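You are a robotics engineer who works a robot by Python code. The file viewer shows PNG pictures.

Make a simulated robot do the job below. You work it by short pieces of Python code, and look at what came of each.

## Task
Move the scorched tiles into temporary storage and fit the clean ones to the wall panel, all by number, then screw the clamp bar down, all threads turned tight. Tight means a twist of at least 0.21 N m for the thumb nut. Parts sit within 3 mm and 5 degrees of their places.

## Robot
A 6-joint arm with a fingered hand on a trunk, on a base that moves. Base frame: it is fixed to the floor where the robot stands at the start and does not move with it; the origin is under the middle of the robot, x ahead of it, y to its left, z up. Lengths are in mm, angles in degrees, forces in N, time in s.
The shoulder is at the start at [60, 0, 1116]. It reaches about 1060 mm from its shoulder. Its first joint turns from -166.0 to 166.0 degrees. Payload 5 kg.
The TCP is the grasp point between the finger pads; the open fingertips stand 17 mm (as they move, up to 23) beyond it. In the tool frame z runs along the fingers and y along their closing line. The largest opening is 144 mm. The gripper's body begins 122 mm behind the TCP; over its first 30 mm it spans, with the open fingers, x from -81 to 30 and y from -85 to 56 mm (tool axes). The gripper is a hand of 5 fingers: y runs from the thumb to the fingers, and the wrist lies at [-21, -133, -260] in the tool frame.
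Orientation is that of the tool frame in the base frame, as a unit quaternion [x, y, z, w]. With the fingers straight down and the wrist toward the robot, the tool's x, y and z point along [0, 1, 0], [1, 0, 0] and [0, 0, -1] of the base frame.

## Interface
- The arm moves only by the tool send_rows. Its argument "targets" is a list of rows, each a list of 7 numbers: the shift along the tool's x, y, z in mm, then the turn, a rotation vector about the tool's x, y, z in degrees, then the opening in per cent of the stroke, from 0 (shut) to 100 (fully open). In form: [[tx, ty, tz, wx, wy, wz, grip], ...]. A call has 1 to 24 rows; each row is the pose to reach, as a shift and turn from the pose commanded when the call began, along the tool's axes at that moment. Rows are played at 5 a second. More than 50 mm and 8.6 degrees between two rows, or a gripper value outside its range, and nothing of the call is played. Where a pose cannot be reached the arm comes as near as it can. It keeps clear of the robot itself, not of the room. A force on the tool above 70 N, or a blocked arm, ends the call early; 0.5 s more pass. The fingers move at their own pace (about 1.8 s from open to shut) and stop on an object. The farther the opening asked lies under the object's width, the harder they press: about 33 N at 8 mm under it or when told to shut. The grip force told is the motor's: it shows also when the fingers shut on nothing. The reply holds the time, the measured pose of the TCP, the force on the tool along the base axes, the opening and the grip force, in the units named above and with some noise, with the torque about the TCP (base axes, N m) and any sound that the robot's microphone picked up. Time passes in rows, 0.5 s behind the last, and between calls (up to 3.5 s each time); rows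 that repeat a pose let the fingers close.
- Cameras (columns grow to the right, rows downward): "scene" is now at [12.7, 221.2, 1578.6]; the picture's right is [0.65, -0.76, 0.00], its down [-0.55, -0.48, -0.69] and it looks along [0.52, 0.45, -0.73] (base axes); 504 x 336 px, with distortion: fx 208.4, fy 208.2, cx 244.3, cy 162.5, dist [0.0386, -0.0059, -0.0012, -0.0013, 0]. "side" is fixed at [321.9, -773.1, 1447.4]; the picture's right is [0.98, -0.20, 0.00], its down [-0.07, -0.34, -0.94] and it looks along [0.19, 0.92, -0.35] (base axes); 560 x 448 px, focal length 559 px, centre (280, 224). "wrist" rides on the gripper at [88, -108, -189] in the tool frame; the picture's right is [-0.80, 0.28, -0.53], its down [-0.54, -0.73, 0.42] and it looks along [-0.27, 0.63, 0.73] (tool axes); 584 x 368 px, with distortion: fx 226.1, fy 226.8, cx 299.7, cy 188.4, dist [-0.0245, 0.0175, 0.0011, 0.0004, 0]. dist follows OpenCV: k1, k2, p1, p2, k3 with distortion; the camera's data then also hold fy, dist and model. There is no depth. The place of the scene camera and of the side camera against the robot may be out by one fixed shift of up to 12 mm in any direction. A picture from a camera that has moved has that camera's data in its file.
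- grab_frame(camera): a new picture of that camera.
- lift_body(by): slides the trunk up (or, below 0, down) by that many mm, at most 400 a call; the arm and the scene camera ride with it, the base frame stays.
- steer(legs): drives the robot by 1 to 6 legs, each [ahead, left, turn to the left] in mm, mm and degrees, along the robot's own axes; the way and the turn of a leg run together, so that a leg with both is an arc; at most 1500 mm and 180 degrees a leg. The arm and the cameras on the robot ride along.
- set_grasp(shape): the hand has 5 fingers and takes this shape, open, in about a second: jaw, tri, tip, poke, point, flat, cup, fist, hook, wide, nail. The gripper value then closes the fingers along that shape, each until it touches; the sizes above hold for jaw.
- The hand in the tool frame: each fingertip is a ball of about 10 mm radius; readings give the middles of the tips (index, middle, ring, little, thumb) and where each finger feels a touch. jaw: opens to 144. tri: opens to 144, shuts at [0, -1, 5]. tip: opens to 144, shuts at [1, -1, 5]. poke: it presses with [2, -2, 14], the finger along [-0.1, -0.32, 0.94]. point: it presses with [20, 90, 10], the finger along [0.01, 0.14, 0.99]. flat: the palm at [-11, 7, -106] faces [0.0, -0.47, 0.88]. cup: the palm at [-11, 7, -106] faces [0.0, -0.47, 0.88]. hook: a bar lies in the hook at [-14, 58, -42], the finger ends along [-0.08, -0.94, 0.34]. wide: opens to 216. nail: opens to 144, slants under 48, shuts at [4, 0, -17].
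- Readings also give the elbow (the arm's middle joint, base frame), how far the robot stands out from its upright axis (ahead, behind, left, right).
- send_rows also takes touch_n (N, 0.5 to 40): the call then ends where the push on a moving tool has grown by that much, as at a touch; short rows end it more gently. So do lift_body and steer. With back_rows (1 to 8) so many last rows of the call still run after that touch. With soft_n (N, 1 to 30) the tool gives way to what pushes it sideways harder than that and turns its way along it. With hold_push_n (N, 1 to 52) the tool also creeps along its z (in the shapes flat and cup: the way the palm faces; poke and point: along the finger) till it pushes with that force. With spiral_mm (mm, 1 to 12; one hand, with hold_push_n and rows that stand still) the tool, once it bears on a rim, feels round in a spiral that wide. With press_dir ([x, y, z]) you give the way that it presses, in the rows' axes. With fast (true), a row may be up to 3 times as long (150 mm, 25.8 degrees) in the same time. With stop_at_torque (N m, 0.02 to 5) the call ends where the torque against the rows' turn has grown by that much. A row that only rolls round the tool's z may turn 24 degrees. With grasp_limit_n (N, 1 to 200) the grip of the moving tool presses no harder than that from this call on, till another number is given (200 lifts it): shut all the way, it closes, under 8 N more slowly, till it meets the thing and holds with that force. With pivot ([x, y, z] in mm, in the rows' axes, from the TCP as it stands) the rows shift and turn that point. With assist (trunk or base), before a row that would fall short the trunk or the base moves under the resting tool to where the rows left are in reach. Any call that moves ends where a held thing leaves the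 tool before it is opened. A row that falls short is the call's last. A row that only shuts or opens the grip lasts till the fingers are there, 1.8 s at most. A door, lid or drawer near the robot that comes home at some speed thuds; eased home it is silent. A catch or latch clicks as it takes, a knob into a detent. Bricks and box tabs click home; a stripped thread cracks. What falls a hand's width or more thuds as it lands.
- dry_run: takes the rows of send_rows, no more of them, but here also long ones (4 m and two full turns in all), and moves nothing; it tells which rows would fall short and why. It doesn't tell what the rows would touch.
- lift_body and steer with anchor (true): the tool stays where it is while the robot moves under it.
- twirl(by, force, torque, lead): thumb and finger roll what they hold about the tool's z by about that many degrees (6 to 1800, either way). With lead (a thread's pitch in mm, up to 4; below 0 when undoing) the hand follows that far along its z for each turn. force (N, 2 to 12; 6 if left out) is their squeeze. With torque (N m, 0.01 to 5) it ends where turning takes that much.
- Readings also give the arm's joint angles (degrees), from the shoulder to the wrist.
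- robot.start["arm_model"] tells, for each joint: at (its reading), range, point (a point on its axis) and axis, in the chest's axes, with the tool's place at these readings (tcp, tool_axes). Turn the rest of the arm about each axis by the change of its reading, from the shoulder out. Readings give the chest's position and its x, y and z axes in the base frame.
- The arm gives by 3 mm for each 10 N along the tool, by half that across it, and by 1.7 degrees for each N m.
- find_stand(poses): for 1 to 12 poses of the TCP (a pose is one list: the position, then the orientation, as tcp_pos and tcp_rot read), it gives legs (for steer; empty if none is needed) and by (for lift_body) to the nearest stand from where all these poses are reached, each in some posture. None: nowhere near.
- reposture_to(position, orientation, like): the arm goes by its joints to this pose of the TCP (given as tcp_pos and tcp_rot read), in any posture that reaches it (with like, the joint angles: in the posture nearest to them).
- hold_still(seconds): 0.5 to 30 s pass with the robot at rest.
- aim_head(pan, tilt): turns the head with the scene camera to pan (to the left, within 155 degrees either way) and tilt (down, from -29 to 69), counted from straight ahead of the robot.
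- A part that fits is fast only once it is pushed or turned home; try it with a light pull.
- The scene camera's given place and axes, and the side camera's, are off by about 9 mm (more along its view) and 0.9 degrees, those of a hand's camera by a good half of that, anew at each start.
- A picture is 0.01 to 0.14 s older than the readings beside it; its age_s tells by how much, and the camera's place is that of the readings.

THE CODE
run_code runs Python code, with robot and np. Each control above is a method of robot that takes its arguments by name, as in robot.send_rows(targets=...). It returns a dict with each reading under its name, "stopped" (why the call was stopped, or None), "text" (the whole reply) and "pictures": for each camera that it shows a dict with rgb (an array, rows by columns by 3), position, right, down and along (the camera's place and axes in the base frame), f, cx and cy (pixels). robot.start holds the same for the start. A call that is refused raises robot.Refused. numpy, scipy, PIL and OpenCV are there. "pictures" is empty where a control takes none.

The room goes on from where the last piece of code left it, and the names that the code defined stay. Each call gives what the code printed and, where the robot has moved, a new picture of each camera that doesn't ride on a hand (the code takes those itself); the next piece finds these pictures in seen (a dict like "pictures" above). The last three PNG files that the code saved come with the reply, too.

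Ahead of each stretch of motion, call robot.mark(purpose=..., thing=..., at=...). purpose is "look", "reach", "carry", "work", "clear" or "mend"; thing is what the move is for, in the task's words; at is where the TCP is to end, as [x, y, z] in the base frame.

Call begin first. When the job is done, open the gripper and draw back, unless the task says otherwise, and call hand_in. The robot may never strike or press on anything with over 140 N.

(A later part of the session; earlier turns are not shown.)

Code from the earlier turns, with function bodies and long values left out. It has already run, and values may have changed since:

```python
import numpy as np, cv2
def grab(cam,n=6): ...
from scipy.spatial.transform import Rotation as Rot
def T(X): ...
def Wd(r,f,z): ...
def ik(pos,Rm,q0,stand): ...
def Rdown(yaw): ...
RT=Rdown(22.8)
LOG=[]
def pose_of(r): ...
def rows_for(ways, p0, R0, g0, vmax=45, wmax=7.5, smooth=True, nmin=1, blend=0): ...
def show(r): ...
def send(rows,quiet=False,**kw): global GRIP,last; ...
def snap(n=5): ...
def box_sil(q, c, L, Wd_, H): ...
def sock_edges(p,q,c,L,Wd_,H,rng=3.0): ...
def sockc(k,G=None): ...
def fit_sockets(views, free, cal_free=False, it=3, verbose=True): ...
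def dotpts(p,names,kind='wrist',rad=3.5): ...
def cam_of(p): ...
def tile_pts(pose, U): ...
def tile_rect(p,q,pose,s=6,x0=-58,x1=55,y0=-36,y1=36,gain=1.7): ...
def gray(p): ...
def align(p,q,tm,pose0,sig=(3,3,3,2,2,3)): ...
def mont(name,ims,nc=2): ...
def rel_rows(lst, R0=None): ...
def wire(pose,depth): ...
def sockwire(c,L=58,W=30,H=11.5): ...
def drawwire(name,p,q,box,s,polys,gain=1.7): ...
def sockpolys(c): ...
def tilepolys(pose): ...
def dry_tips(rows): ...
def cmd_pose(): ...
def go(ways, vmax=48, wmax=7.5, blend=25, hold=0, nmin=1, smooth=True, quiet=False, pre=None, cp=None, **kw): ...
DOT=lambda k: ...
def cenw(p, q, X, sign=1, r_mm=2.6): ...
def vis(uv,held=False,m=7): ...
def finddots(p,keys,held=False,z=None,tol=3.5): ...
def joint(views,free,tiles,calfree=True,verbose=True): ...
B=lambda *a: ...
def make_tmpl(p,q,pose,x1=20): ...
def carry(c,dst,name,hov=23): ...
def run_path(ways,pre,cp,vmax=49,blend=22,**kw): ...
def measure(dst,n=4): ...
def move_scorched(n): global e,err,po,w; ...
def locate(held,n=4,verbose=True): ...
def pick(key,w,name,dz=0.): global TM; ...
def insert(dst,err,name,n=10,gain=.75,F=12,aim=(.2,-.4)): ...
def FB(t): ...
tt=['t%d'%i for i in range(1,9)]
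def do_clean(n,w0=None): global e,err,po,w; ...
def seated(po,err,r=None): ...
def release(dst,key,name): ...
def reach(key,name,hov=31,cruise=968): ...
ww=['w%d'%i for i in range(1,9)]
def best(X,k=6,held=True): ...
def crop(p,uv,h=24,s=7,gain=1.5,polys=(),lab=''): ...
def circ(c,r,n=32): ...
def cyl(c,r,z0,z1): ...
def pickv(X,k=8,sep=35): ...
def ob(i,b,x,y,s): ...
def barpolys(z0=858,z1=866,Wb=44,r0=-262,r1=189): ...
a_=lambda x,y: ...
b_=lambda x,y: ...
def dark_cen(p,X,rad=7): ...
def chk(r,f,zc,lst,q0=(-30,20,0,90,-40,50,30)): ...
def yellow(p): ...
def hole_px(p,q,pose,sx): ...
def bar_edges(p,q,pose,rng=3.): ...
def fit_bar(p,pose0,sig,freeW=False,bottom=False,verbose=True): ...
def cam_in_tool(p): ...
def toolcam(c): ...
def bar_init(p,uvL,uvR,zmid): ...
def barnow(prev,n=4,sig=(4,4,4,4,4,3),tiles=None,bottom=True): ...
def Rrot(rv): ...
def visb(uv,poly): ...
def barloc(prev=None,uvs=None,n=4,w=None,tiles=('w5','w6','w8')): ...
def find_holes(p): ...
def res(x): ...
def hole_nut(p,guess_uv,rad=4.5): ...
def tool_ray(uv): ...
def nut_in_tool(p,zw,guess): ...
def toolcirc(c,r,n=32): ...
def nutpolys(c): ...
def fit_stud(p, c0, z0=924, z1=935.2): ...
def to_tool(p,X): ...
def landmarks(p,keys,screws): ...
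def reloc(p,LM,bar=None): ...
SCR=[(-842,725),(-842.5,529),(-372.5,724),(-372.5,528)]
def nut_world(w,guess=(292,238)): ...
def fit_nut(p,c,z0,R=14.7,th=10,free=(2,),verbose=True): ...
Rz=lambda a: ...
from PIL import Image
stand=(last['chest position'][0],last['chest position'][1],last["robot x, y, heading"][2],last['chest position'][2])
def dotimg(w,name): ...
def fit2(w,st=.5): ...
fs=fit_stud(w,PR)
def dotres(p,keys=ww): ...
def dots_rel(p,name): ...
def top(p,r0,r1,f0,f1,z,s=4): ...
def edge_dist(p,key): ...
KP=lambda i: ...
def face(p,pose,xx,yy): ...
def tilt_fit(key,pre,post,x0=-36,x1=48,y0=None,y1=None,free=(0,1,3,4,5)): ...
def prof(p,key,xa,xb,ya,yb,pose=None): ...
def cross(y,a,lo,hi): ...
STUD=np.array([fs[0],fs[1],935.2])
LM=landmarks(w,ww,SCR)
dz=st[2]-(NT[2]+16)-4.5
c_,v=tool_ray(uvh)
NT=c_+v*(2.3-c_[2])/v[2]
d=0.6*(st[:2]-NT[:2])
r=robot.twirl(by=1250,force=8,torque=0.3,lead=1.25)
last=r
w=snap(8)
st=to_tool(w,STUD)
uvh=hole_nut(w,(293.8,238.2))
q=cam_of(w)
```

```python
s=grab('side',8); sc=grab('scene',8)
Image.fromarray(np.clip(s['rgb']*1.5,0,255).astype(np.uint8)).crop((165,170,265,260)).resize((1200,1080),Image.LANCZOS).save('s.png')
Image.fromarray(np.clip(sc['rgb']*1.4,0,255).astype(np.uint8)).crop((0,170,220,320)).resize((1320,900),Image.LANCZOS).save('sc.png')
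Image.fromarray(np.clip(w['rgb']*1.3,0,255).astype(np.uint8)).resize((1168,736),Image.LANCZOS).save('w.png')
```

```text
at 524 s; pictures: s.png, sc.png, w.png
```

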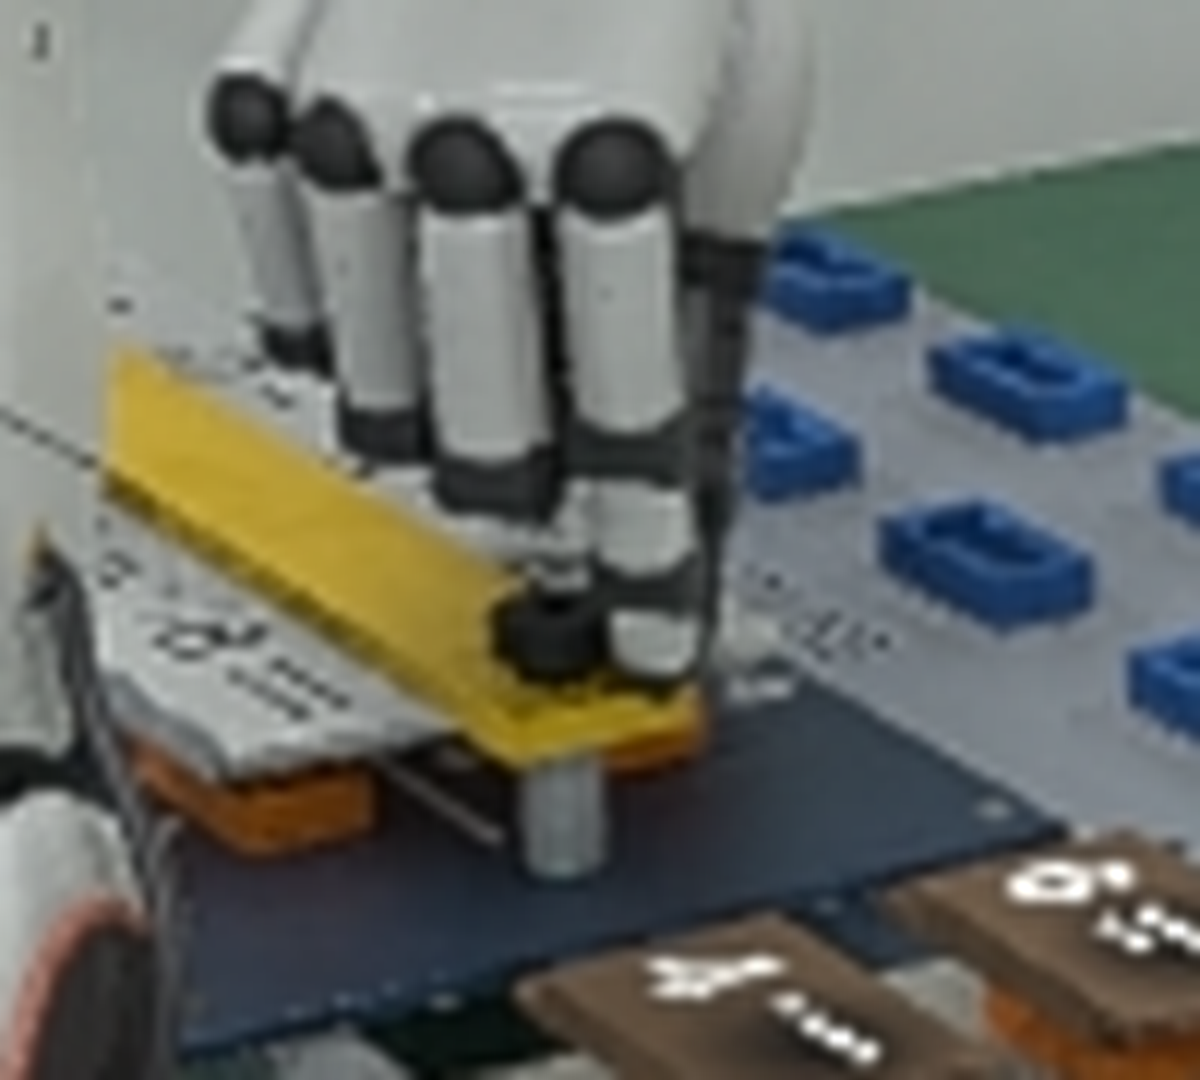

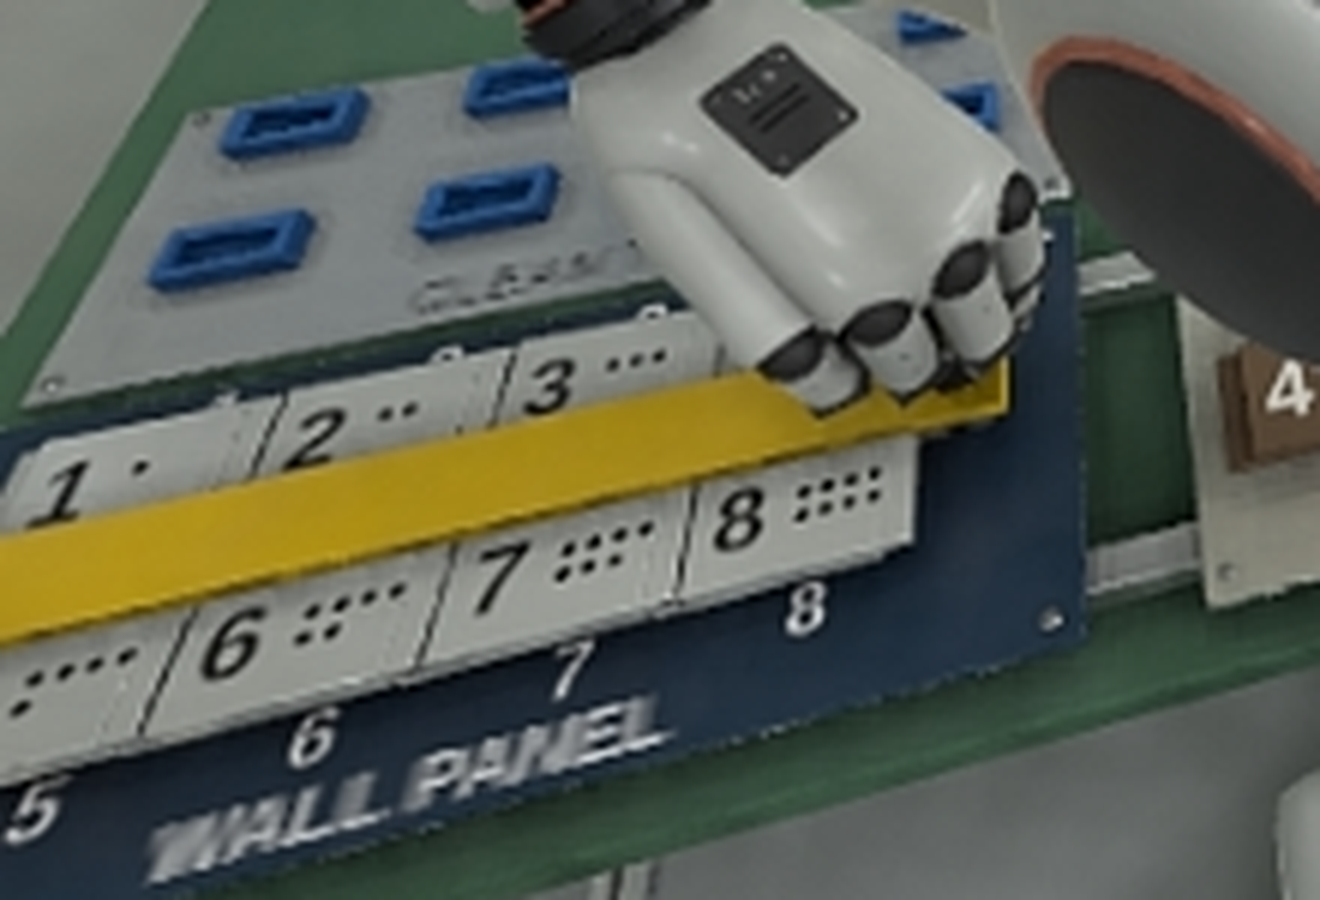

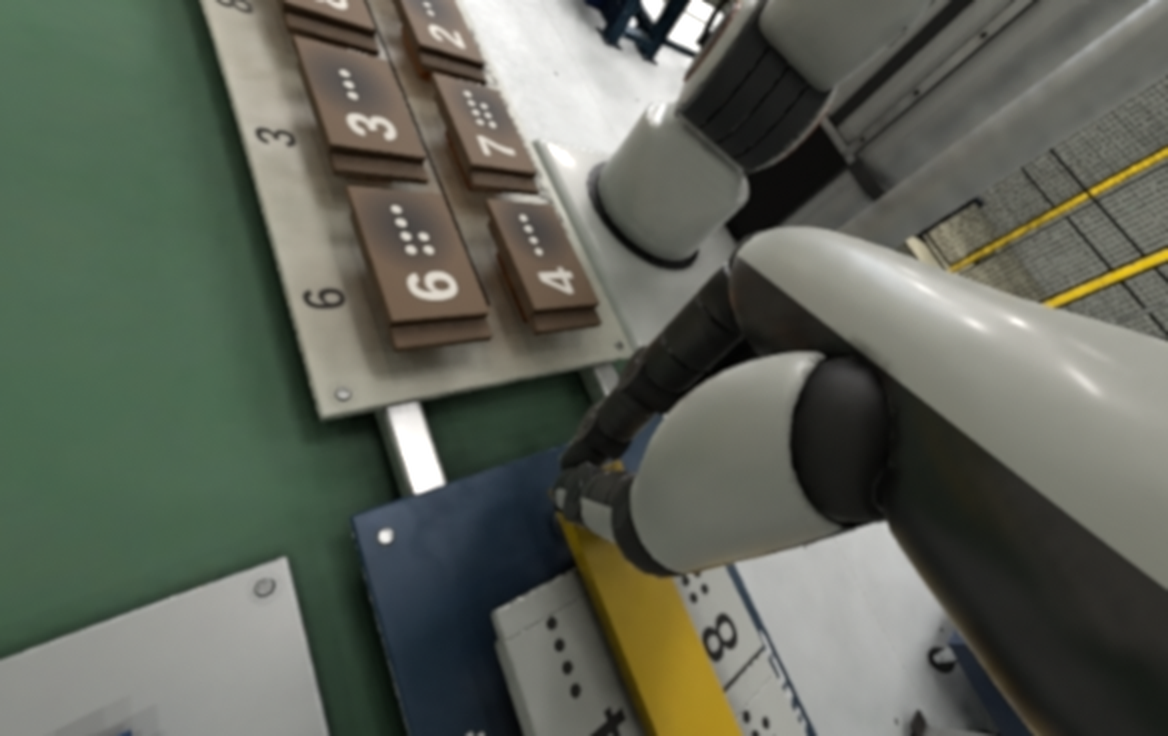

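```python
q0=np.array(last['joint angles'])
for yaw in (-110,-120,-130,-138,-150,-160,-170,-180):
    q0,e,pts=ik(Wd(-403,633,937.5),Rdown(22.8+yaw),q0,stand); print(yaw,q0.round(0),round(e,2),T(pts[3]),T(pts[5]))
print(robot.dry_run(targets=[[-23,0,-1,0,0,0,29],[-23,0,-1,0,0,35,29]])['text'])
cp=cmd_pose(); print(T(cp[0]),T(np.degrees(Rot.from_matrix(cp[1]@RT.T).as_rotvec())))
w['ev']=np.zeros(6); joint([dict(p=w,socks=[],tiles=tt)],[],[],False); print(to_tool(w,STUD))
reloc(w,LM); print(to_tool(w,STUD))
```

```text
-110 [-53.  18.   0.  96. -56. 127. 119.] 0.0 [-222.3  424.2 1327.1] [-535.6  658.5 1197.7]
-120 [-51.  19.   0.  94. -53. 130. 124.] 0.0 [-224.7  433.6 1323.6] [-529.1  681.1 1197.7]
-130 [-49.  20.   0.  93. -49. 131. 131.] 0.0 [-224.4  441.8 1321.1] [-518.8  702.3 1197.7]
-138 [-47.  20.   0.  93. -45. 131. 136.] 0.0 [-222.4  447.2 1320.1] [-508.1  717.8 1197.7]
-150 [-44.  20.   0.  93. -39. 130. 146.] 0.0 [-216.6  452.9 1320. ] [-488.1  737.7 1197.8]
-160 [-41.  20.   0.  93. -33. 127. 155.] 0.0 [-209.7  455.3 1321.5] [-468.7  750.9 1197.8]
-170 [-39.  19.   0.  95. -26. 124. 164.] 0.0 [-201.2  455.1 1324.2] [-447.2  760.5 1197.8]
-180 [-36.  17.   0.  96. -20. 120. 172.] 2.08 [-191.7  453.1 1327.5] [-423.7  767.9 1197.7]
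every row is in reach
fingertips at the last pose, as now bent (base frame): [[424.0, 608.0, 931.0], [423.0, 631.0, 1018.0], [414.0, 653.0, 1028.0], [406.0, 667.0, 1034.0], [435.0, 618.0, 933.0]]
[-386.3  646.   937.2] [   1.7   -0.1 -137.9]
  ev [-0.9 -2.7  0.2] [0.09, -0.04, 0.1] {} 20
  rms 0.46 max 1.9
[-22.3  -1.    5.9]
reloc [-0.6 -1.8  0.7] [-0.07, 0.01, 0.25] 5 0 rms 0.7
[-23.4  -1.2   6.5]
at 524 s; pictures: scene, side
```

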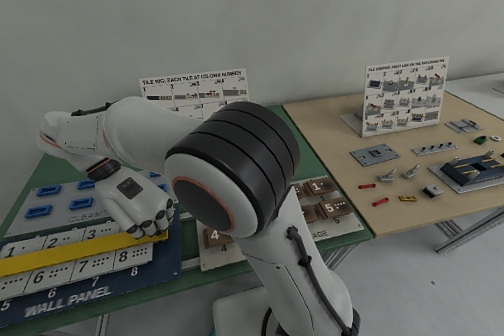

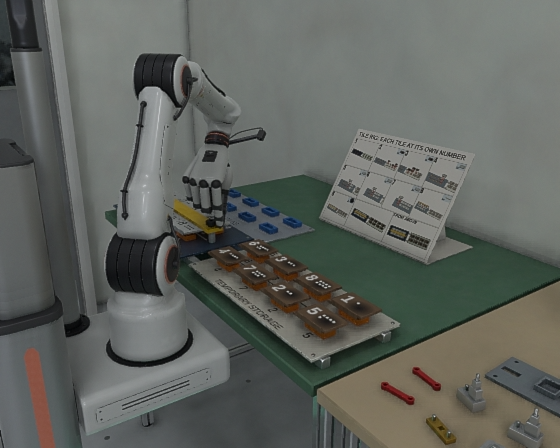

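```python
st=np.array([-22.8,-1.1,6.2]); S_=cp[0]+cp[1]@st; Rn=Rdown(22.8-128); tgt=S_-Rn@np.array([0.1,-1.2,7.8]); print(T(S_),T(tgt))
robot.mark(purpose='mend',thing='right thumb nut',at=[float(x) for x in tgt])
r=go([(tgt,Rn,30)],vmax=12,wmax=5,pre=[((0,0,1.5),30)],cp=cp,touch_n=4)
w=snap(8); w['ev']=np.zeros(6); joint([dict(p=w,socks=[],tiles=tt)],[],[],False); print(to_tool(w,STUD))
reloc(w,LM); print(to_tool(w,STUD))
q=cam_of(w)
drawwire('w.png',w,q,(240,195,340,285),10,[circ(STUD,4),circ([STUD[0],STUD[1],940],14.7)],1.8)
print(last['fingertips'])
```

```text
[-403.8  631.6  930.6] [-403.   630.8  938.4]
t 525.5 T [-401.9  631.9  936.1] rot [0.16, -0.24, -127.86] F [-0.6 -0.6 -0.4] M [0.02, -0.04, 0.0] w 42.8 gf 0.0 stop None
    ["joints allow a turn about the tool's z of: [50.0, -160.0]"]
  ev [ 0.  -2.8 -0.2] [0.14, -0.06, 0.04] {} 18
  rms 0.5 max 1.6
[ 1.  -0.5  7.5]
reloc [ 0.4 -2.6 -0.2] [-0.03, -0.03, 0.03] 4 0 rms 0.58
[ 0.2 -1.2  7.6]
[[0.8, 31.4, 5.9], [-12.2, -5.5, -67.3], [-34.9, -10.3, -79.6], [-51.9, -10.1, -88.0], [0.0, -33.0, 4.1]]
at 525 s; pictures: scene, side, w.png
```

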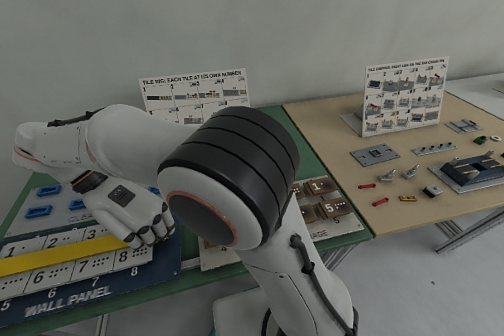

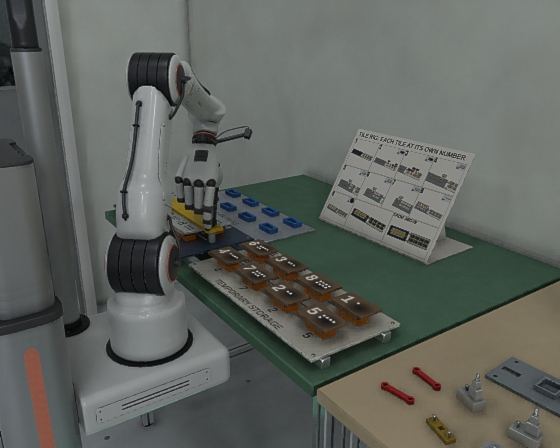

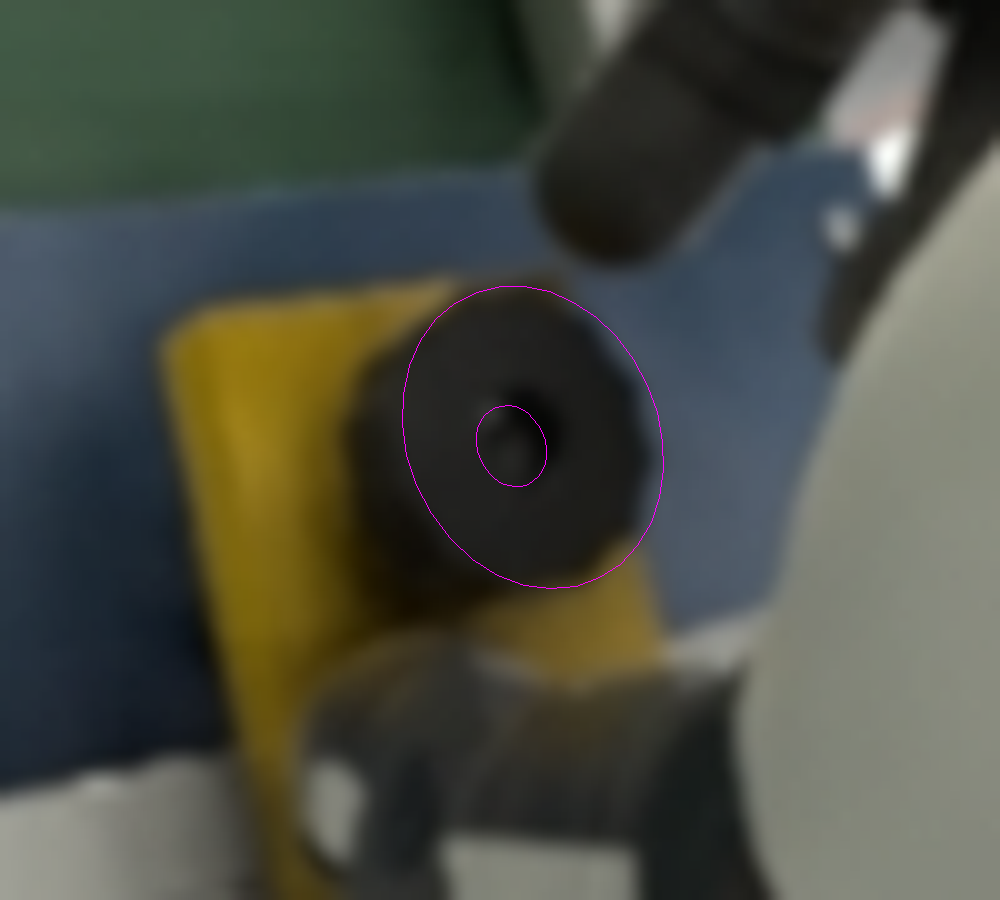

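```python
x=fit_nut(w,STUD,940,free=(0,1)); nt=to_tool(w,[x[0],x[1],940]); print(nt)
dx=float(np.clip(0.7*(nt[0]-0.1),-1,1)); dy=float(np.clip(0.6*(nt[1]+1.4),-1,1)); print(dx,dy)
r=send([[dx,dy,0.3,0,0,0,0]]*4,grasp_limit_n=26)
w=snap(8); w['ev']=np.zeros(6); joint([dict(p=w,socks=[],tiles=tt)],[],[],False); print(to_tool(w,STUD))
print(last['fingertips'])
drawwire('w.png',w,cam_of(w),(240,195,340,285),10,[],1.8)
```

```text
nut [-403.19, 633.89, 940.0, 14.7, 10.0] 48 rms 1.08
[ 1.5 -1.9  2.8]
0.9465660197883993 -0.30863745610599613
t 527.6 T [-401.8  631.   937.4] rot [0.16, -0.24, -128.09] F [-3.2 -3.  -0.4] M [-0.04, -0.0, -0.04] w 22.4 gf 25.6 stop None
    ['mean force: [-3.14, 1.22, -0.21]', 'touch: [[4.5, 11.3, 6.1], -, -, -, [1.8, -17.3, 3.6]]', "joints allow a turn about the tool's z of: [50.0, -160.0]"]
  ev [-0.1 -2.3  1.4] [0.05, 0.02, -0.01] {} 18
  rms 0.48 max 2.0
[ 1.1 -1.1  7.7]
[[4.6, 18.5, 5.5], [-12.4, -5.1, -81.6], [-35.9, -8.4, -91.2], [-52.2, -8.7, -99.1], [0.1, -24.4, 3.7]]
at 528 s; pictures: scene, side, w.png
```

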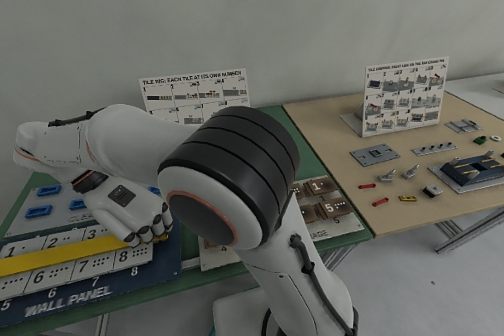

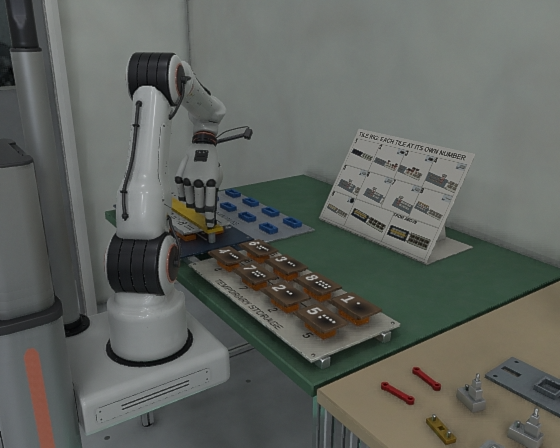

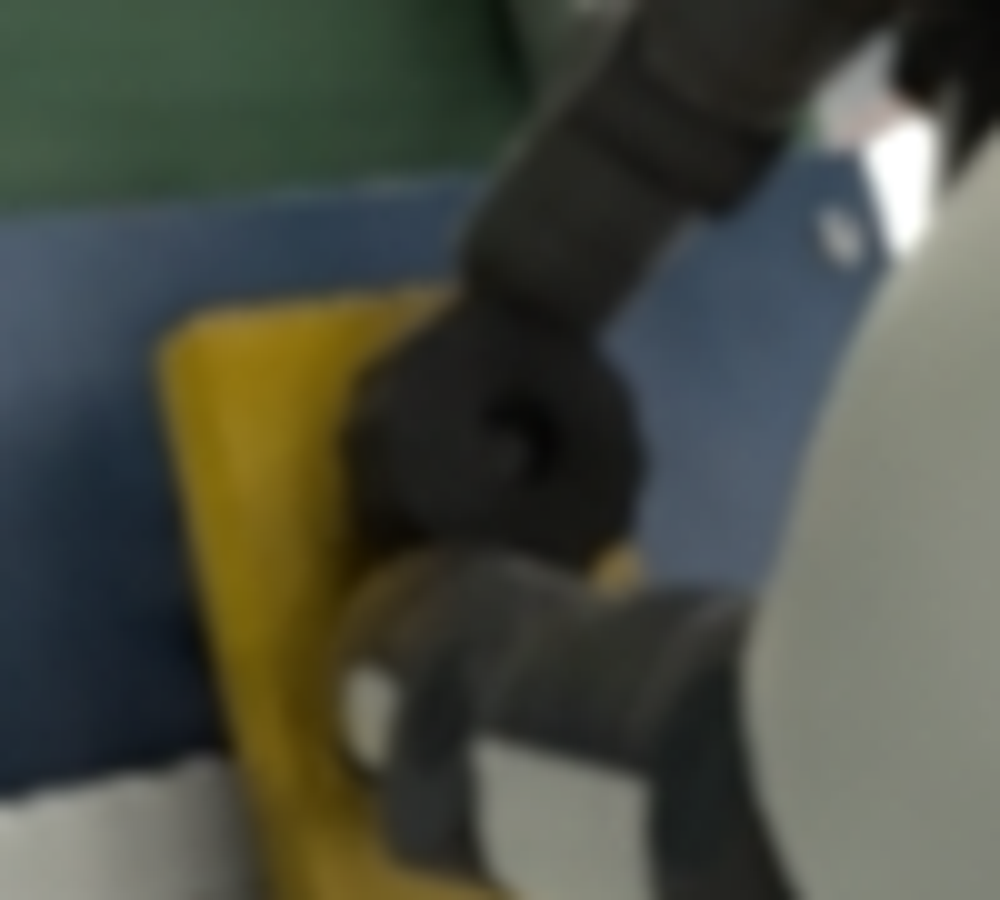

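```python
robot.mark(purpose='work',thing='right thumb nut',at=[float(x) for x in last['tcp_pos']])
wpre=w
rows=[[0,0,0,0,0,1.15*(i+1),0] for i in range(24)]
r=send(rows,stop_at_torque=0.30,pivot=[1.5,-2.0,0])
print(r['fingertips'],r['torque'],r['contact_force'])
w=snap(8); w['ev']=np.zeros(6); joint([dict(p=w,socks=[],tiles=tt)],[],[],False); print(to_tool(w,STUD))
drawwire('w.png',w,cam_of(w),(240,195,340,285),10,[],1.8)
```

```text
t 534.5 T [-401.   632.6  938. ] rot [0.04, -0.35, -155.72] F [8.4 0.4 0.3] M [-0.1, -0.1, 0.12] w 21.8 gf 26.2 stop None
    ['touch: [[5.5, 12.8, 6.0], -, -, -, [7.3, -14.8, 2.4]]', "joints allow a turn about the tool's z of: [20.0, -190.0]"]
[[5.9, 18.4, 6.4], [-12.2, -2.9, -83.6], [-35.1, -6.0, -93.3], [-52.2, -7.2, -100.1], [11.4, -21.7, 3.5]] [-0.13, 0.05, 0.12] [3.6, -7.6, 0.3]
  ev [0. 0. 0.] [0.0, 0.0, 0.0] {} 0
  rms 0.0 max 0.0
[-5.2  1.2  5.9]
at 534 s; pictures: scene, side, w.png
```

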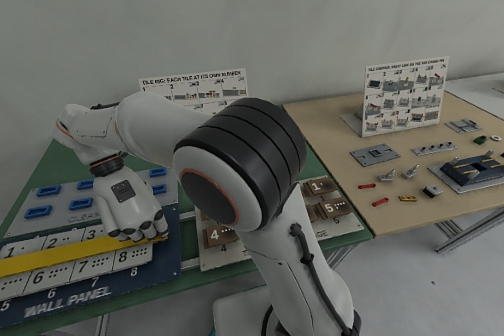

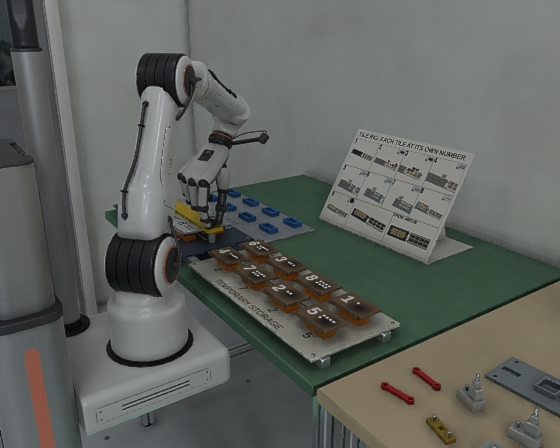

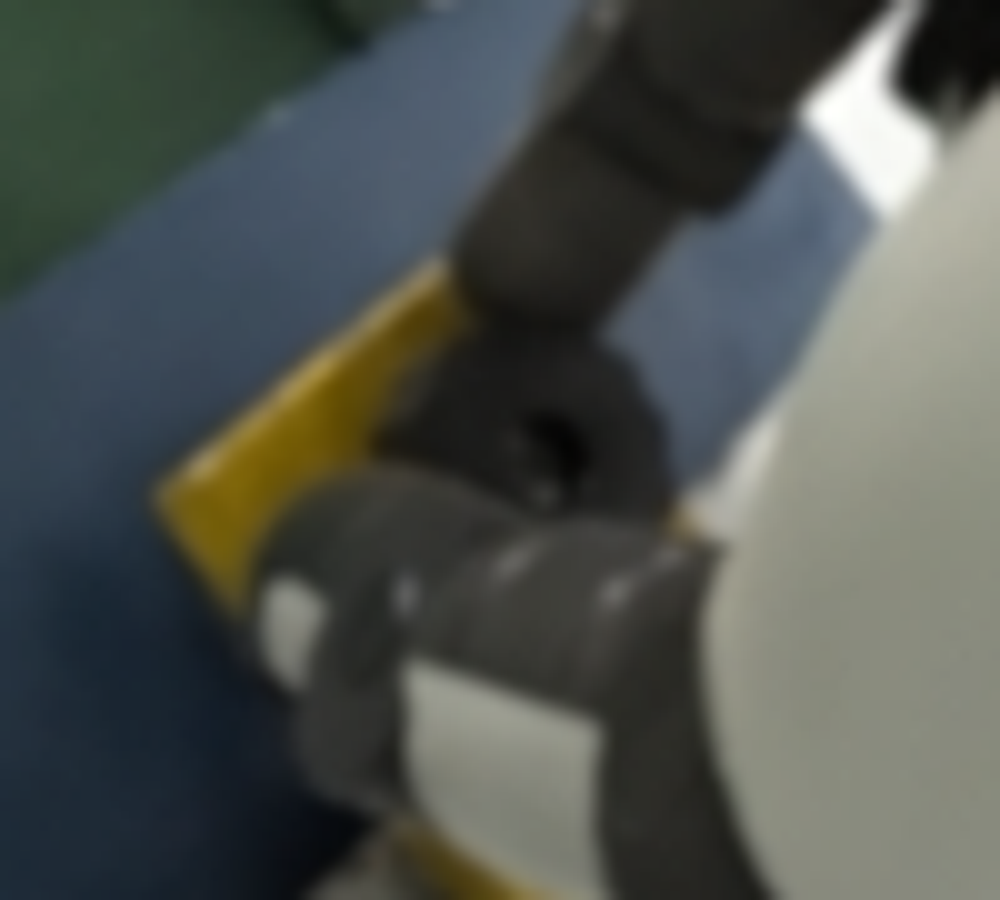

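```python
cp=cmd_pose(); print(T(cp[0]))
Rn=Rdown(22.8-122); tgt=Wd(-403.8,629.9,938.2)
robot.mark(purpose='mend',thing='right thumb nut',at=[float(x) for x in tgt])
r=go([(tgt,Rn,30)],vmax=20,wmax=8,pre=[((0,0,0.3),30)],cp=cp)
w=snap(8); w['ev']=np.zeros(6); joint([dict(p=w,socks=[],tiles=tt)],[],[],False); print(to_tool(w,STUD))
x=fit_nut(w,STUD,940,free=(0,1)); nt=to_tool(w,[x[0],x[1],940]); print(nt, last['fingertips'])
def nuttop(p,x,z=940,s=16):
    xx,yy=np.meshgrid(np.arange(-22,22,1/s),np.arange(22,-22,-1/s)); a=face(p,np.r_[x[0],x[1],z,0,0,0],xx,yy)
    return Image.fromarray(np.clip(a*3,0,255).astype(np.uint8))
M=Image.new('L',(1420,704)); M.paste(nuttop(wpre,[-403.2,633.9]),(0,0)); M.paste(nuttop(w,x),(710,0)); M.save('n.png')
drawwire('w.png',w,cam_of(w),(240,195,340,285),10,[circ([x[0],x[1],940],14.7),circ([x[0],x[1],940],4)],1.8)
```

```text
[-403.8  631.6  938.2]
t 537.5 T [-403.4  630.9  937.5] rot [0.0, 0.0, -121.75] F [ 0.4  1.  -0.1] M [-0.03, -0.03, 0.02] w 46.8 gf 0.1 stop None
    ["joints allow a turn about the tool's z of: [50.0, -150.0]"]
  ev [-0.7 -2.7 -0.1] [0.05, -0.04, 0.08] {} 16
  rms 0.42 max 1.8
[ 2.7 -1.   7.4]
nut [-403.89, 634.14, 940.0, 14.7, 10.0] 54 rms 1.39
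[ 3.8 -2.3  2.6] [[0.5, 31.9, 5.2], [-12.2, -5.8, -66.4], [-35.0, -10.4, -78.3], [-52.7, -12.2, -88.1], [0.4, -33.3, 3.7]]
at 538 s; pictures: scene, side, n.png, w.png
```

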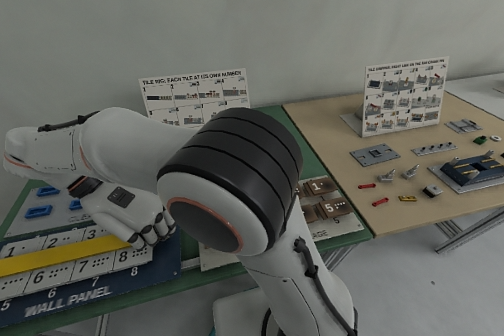

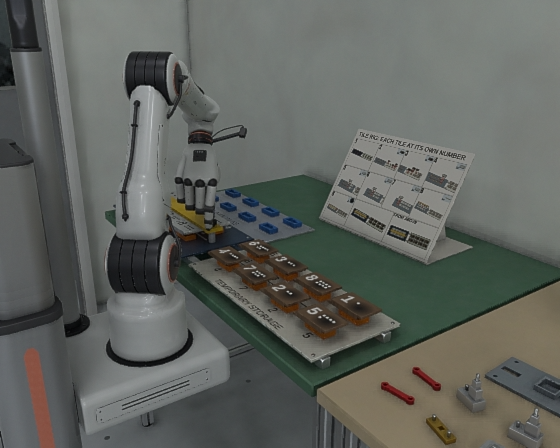

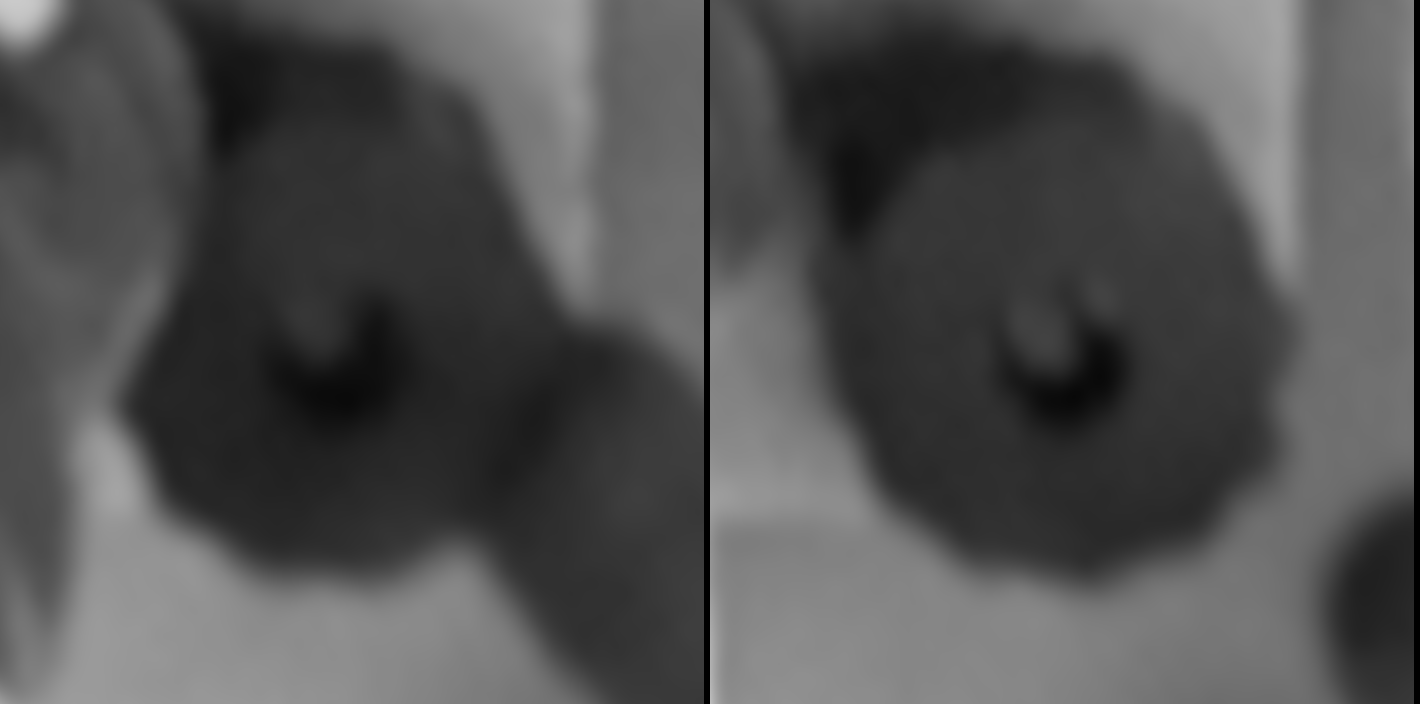

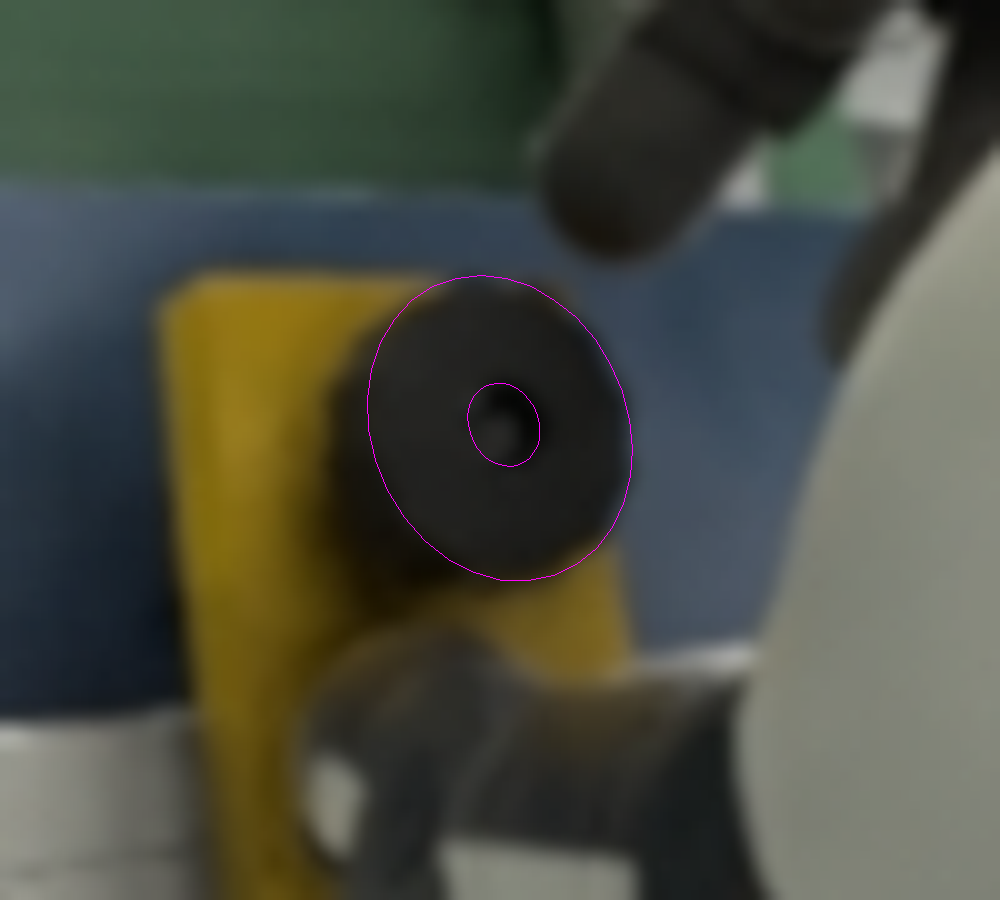

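```python
wopen=w; xo=x
robot.mark(purpose='work',thing='right thumb nut',at=[float(v) for v in last['tcp_pos']])
r=send([[0,0,0,0,0,0,0]]*2,grasp_limit_n=28); print(r['fingertips'][0],r['fingertips'][4])
def nut_torque(r,c):
    p,R=pose_of(r); F=R.T@np.array(r['contact_force']); M=R.T@np.array(r['torque'])
    return -(M[2]-(c[0]*F[1]-c[1]*F[0])/1000),F
c=[3.2,-2.0]
print(nut_torque(r,c))
for k in range(4):
    r=send([[0,0,0,0,0,1.2*(i+1),0] for i in range(5)],stop_at_torque=0.25,pivot=[c[0],c[1],0])
    tq,F=nut_torque(r,c); print('torque on nut',round(tq,3),F.round(1),r['fingertips'][0],r['fingertips'][4])
    if tq>0.255 or r['stopped'] or r['fingertips'][4][0]>4 or abs(F[0])>16: break
w=snap(8)
drawwire('w.png',w,cam_of(w),(240,195,340,285),10,[],1.8)
```

```text
t 539.6 T [-403.7  630.8  937.1] rot [0.08, -0.12, -122.09] F [-0.5 -1.3 -0.3] M [-0.06, -0.01, 0.0] w 22.1 gf 28.4 stop None
    ['mean force: [-0.38, 0.23, 0.06]', 'touch: [[1.5, 12.9, 6.2], -, -, -, [0.7, -16.1, 4.0]]', "joints allow a turn about the tool's z of: [50.0, -150.0]"]
[2.5, 19.8, 5.4] [0.4, -24.1, 4.3]
(np.float64(-0.0019473339922904025), array([-1.4,  0.2,  0.3]))
t 541.1 T [-404.2  630.1  938.7] rot [0.12, -0.43, -128.09] F [-0.3 -1.1 -0.3] M [0.0, 0.0, 0.04] w 21.6 gf 14.1 stop None
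    ['touch: [[2.8, 14.0, 6.5], -, -, -, [1.7, -16.0, 4.1]]', "joints allow a turn about the tool's z of: [50.0, -160.0]"]
torque on nut 0.039 [-1.   0.4  0.3] [1.4, 19.4, 6.3] [0.4, -24.1, 4.3]
t 542.3 T [-406.5  627.8  937.3] rot [0.24, -0.36, -133.89] F [-6.4 -5.   0.4] M [-0.07, -0.03, -0.1] w 21.5 gf 27.6 stop None
    ['touch: [[6.1, 12.6, 6.4], -, -, -, [1.1, -14.8, 3.8]]', "joints allow a turn about the tool's z of: [40.0, -160.0]"]
torque on nut -0.12 [-8.1 -1.2 -0.4] [3.9, 19.0, 5.9] [-0.2, -23.2, 3.1]
t 543.7 T [-406.7  628.4  937.3] rot [-0.17, -0.29, -139.62] F [-8.9 -3.5 -0.1] M [-0.06, 0.02, 0.11] w 21.2 gf 28.1 stop None
    ['touch: [[5.8, 13.4, 6.1], -, -, -, [2.2, -14.9, 4.3]]', "joints allow a turn about the tool's z of: [40.0, -170.0]"]
torque on nut 0.082 [-9.  -3.   0.1] [4.8, 18.8, 5.9] [-1.9, -23.6, 3.7]
t 545.1 T [-408.4  628.1  937. ] rot [-0.09, -0.42, -145.57] F [-8.3 -4.7  0.9] M [-0.04, 0.03, 0.27] w 21.0 gf 28.7 stop None
    ['touch: [[5.7, 11.8, 6.2], -, -, -, [2.9, -15.1, 3.6]]', "joints allow a turn about the tool's z of: [30.0, -180.0]"]
torque on nut 0.249 [-9.4 -0.8 -0.9] [4.8, 18.8, 5.9] [0.5, -22.5, 3.7]
at 545 s; pictures: scene, side, w.png
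```

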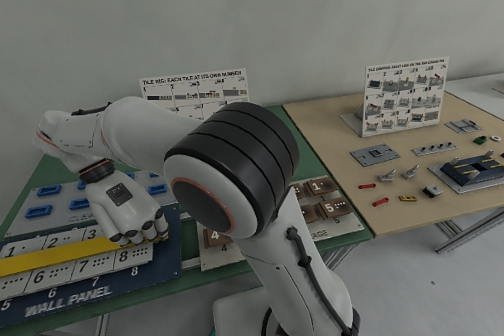

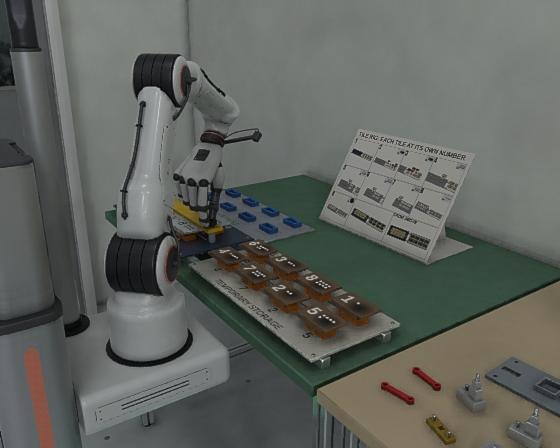

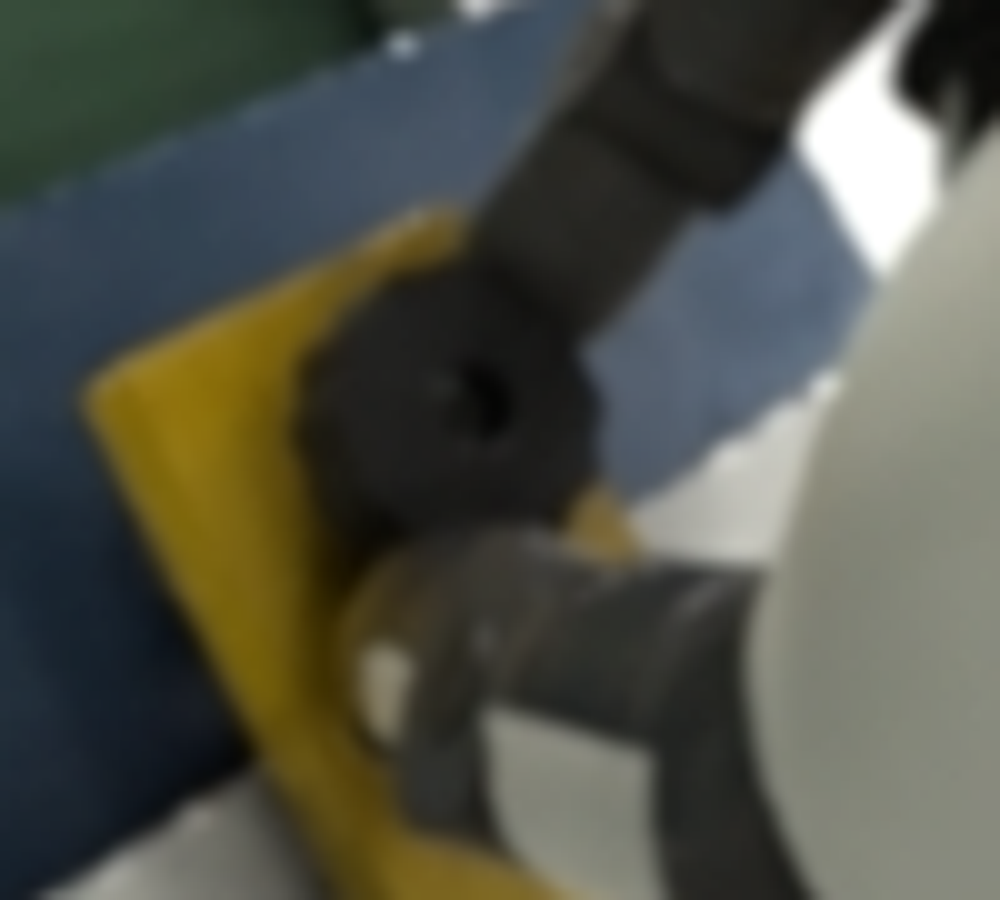

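```python
def mean_tq(c,n=12):
    rs=[robot.grab_frame(camera='wrist') for _ in range(n)]
    if 'torque' not in rs[0]: return None
    v=[nut_torque(x,c)[0] for x in rs]; return float(np.mean(v)),float(np.std(v)),rs[0]['clock'],rs[-1]['clock']
c=[6.0,-2.0]
m=mean_tq(c); print(m)
if m is None or m[0]<0.27:
    r=send([[0,0,0,0,0,0.8*(i+1),0] for i in range(3)],stop_at_torque=0.08,pivot=[c[0],c[1],0])
    print(nut_torque(r,c),r['fingertips'][0],r['fingertips'][4]); print(mean_tq(c))
```

```text
None
t 546.4 T [-409.5  627.5  938.1] rot [-0.38, -0.25, -147.1] F [-7.1 -3.7  0.8] M [-0.05, -0.01, 0.32] w 20.4 gf 27.9 stop stopped in row 3: the torque grew by the amount asked; the commanded pose is now the measured one
    ['touch: [[6.7, 12.3, 5.7], -, -, -, [5.2, -15.9, 4.3]]', "joints allow a turn about the tool's z of: [30.0, -180.0]", 'stopped in row 3: the torque grew by the amount asked; the commanded pose is now the measured one']
(np.float64(0.299442362508367), array([-8. , -0.7, -0.8])) [5.1, 17.8, 4.4] [1.7, -22.6, 3.7]
None
at 546 s; pictures: scene, side
```

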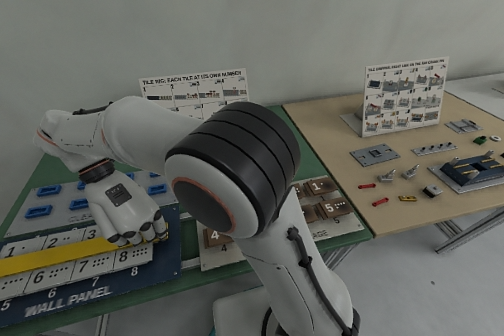

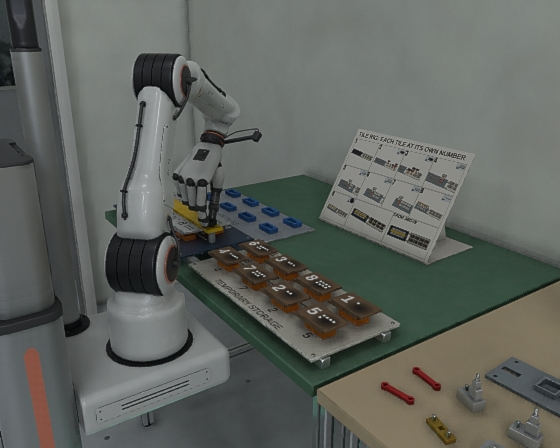

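```python
cp=cmd_pose(); c=T(cp[0]); print(c)
endp=Wd(-350,650,1060)
robot.mark(purpose='clear',thing='right thumb nut',at=[float(v) for v in endp])
ways=[(Wd(c[0]+1,c[1]+1,975),cp[1],32),(Wd(-380,640,1030),Rdown(22.8-75),36),(endp,Rdown(22.8-10),40)]
rows=rows_for(ways,cp[0],cp[1],32,45,8.3,True,1,14); print(len(rows))
r=go(ways,vmax=45,wmax=8.3,blend=14,pre=[((0,0,0),32)],cp=cp)
w=snap(8); w['ev']=np.zeros(6)
Image.fromarray(np.clip(w['rgb']*1.3,0,255).astype(np.uint8)).resize((1460,920),Image.LANCZOS).save('w.png')
```

```text
[-408.6  627.6  937.7]
19
t 552.5 T [-349.3  650.5 1061.9] rot [0.1, 0.06, -9.89] F [0.2 1.  0.4] M [-0.04, -0.03, 0.02] w 57.9 gf 0.0 stop None
    ["joints allow a turn about the tool's z of: [110.0, -160.0]"]
at 553 s; pictures: scene, side, w.png
```

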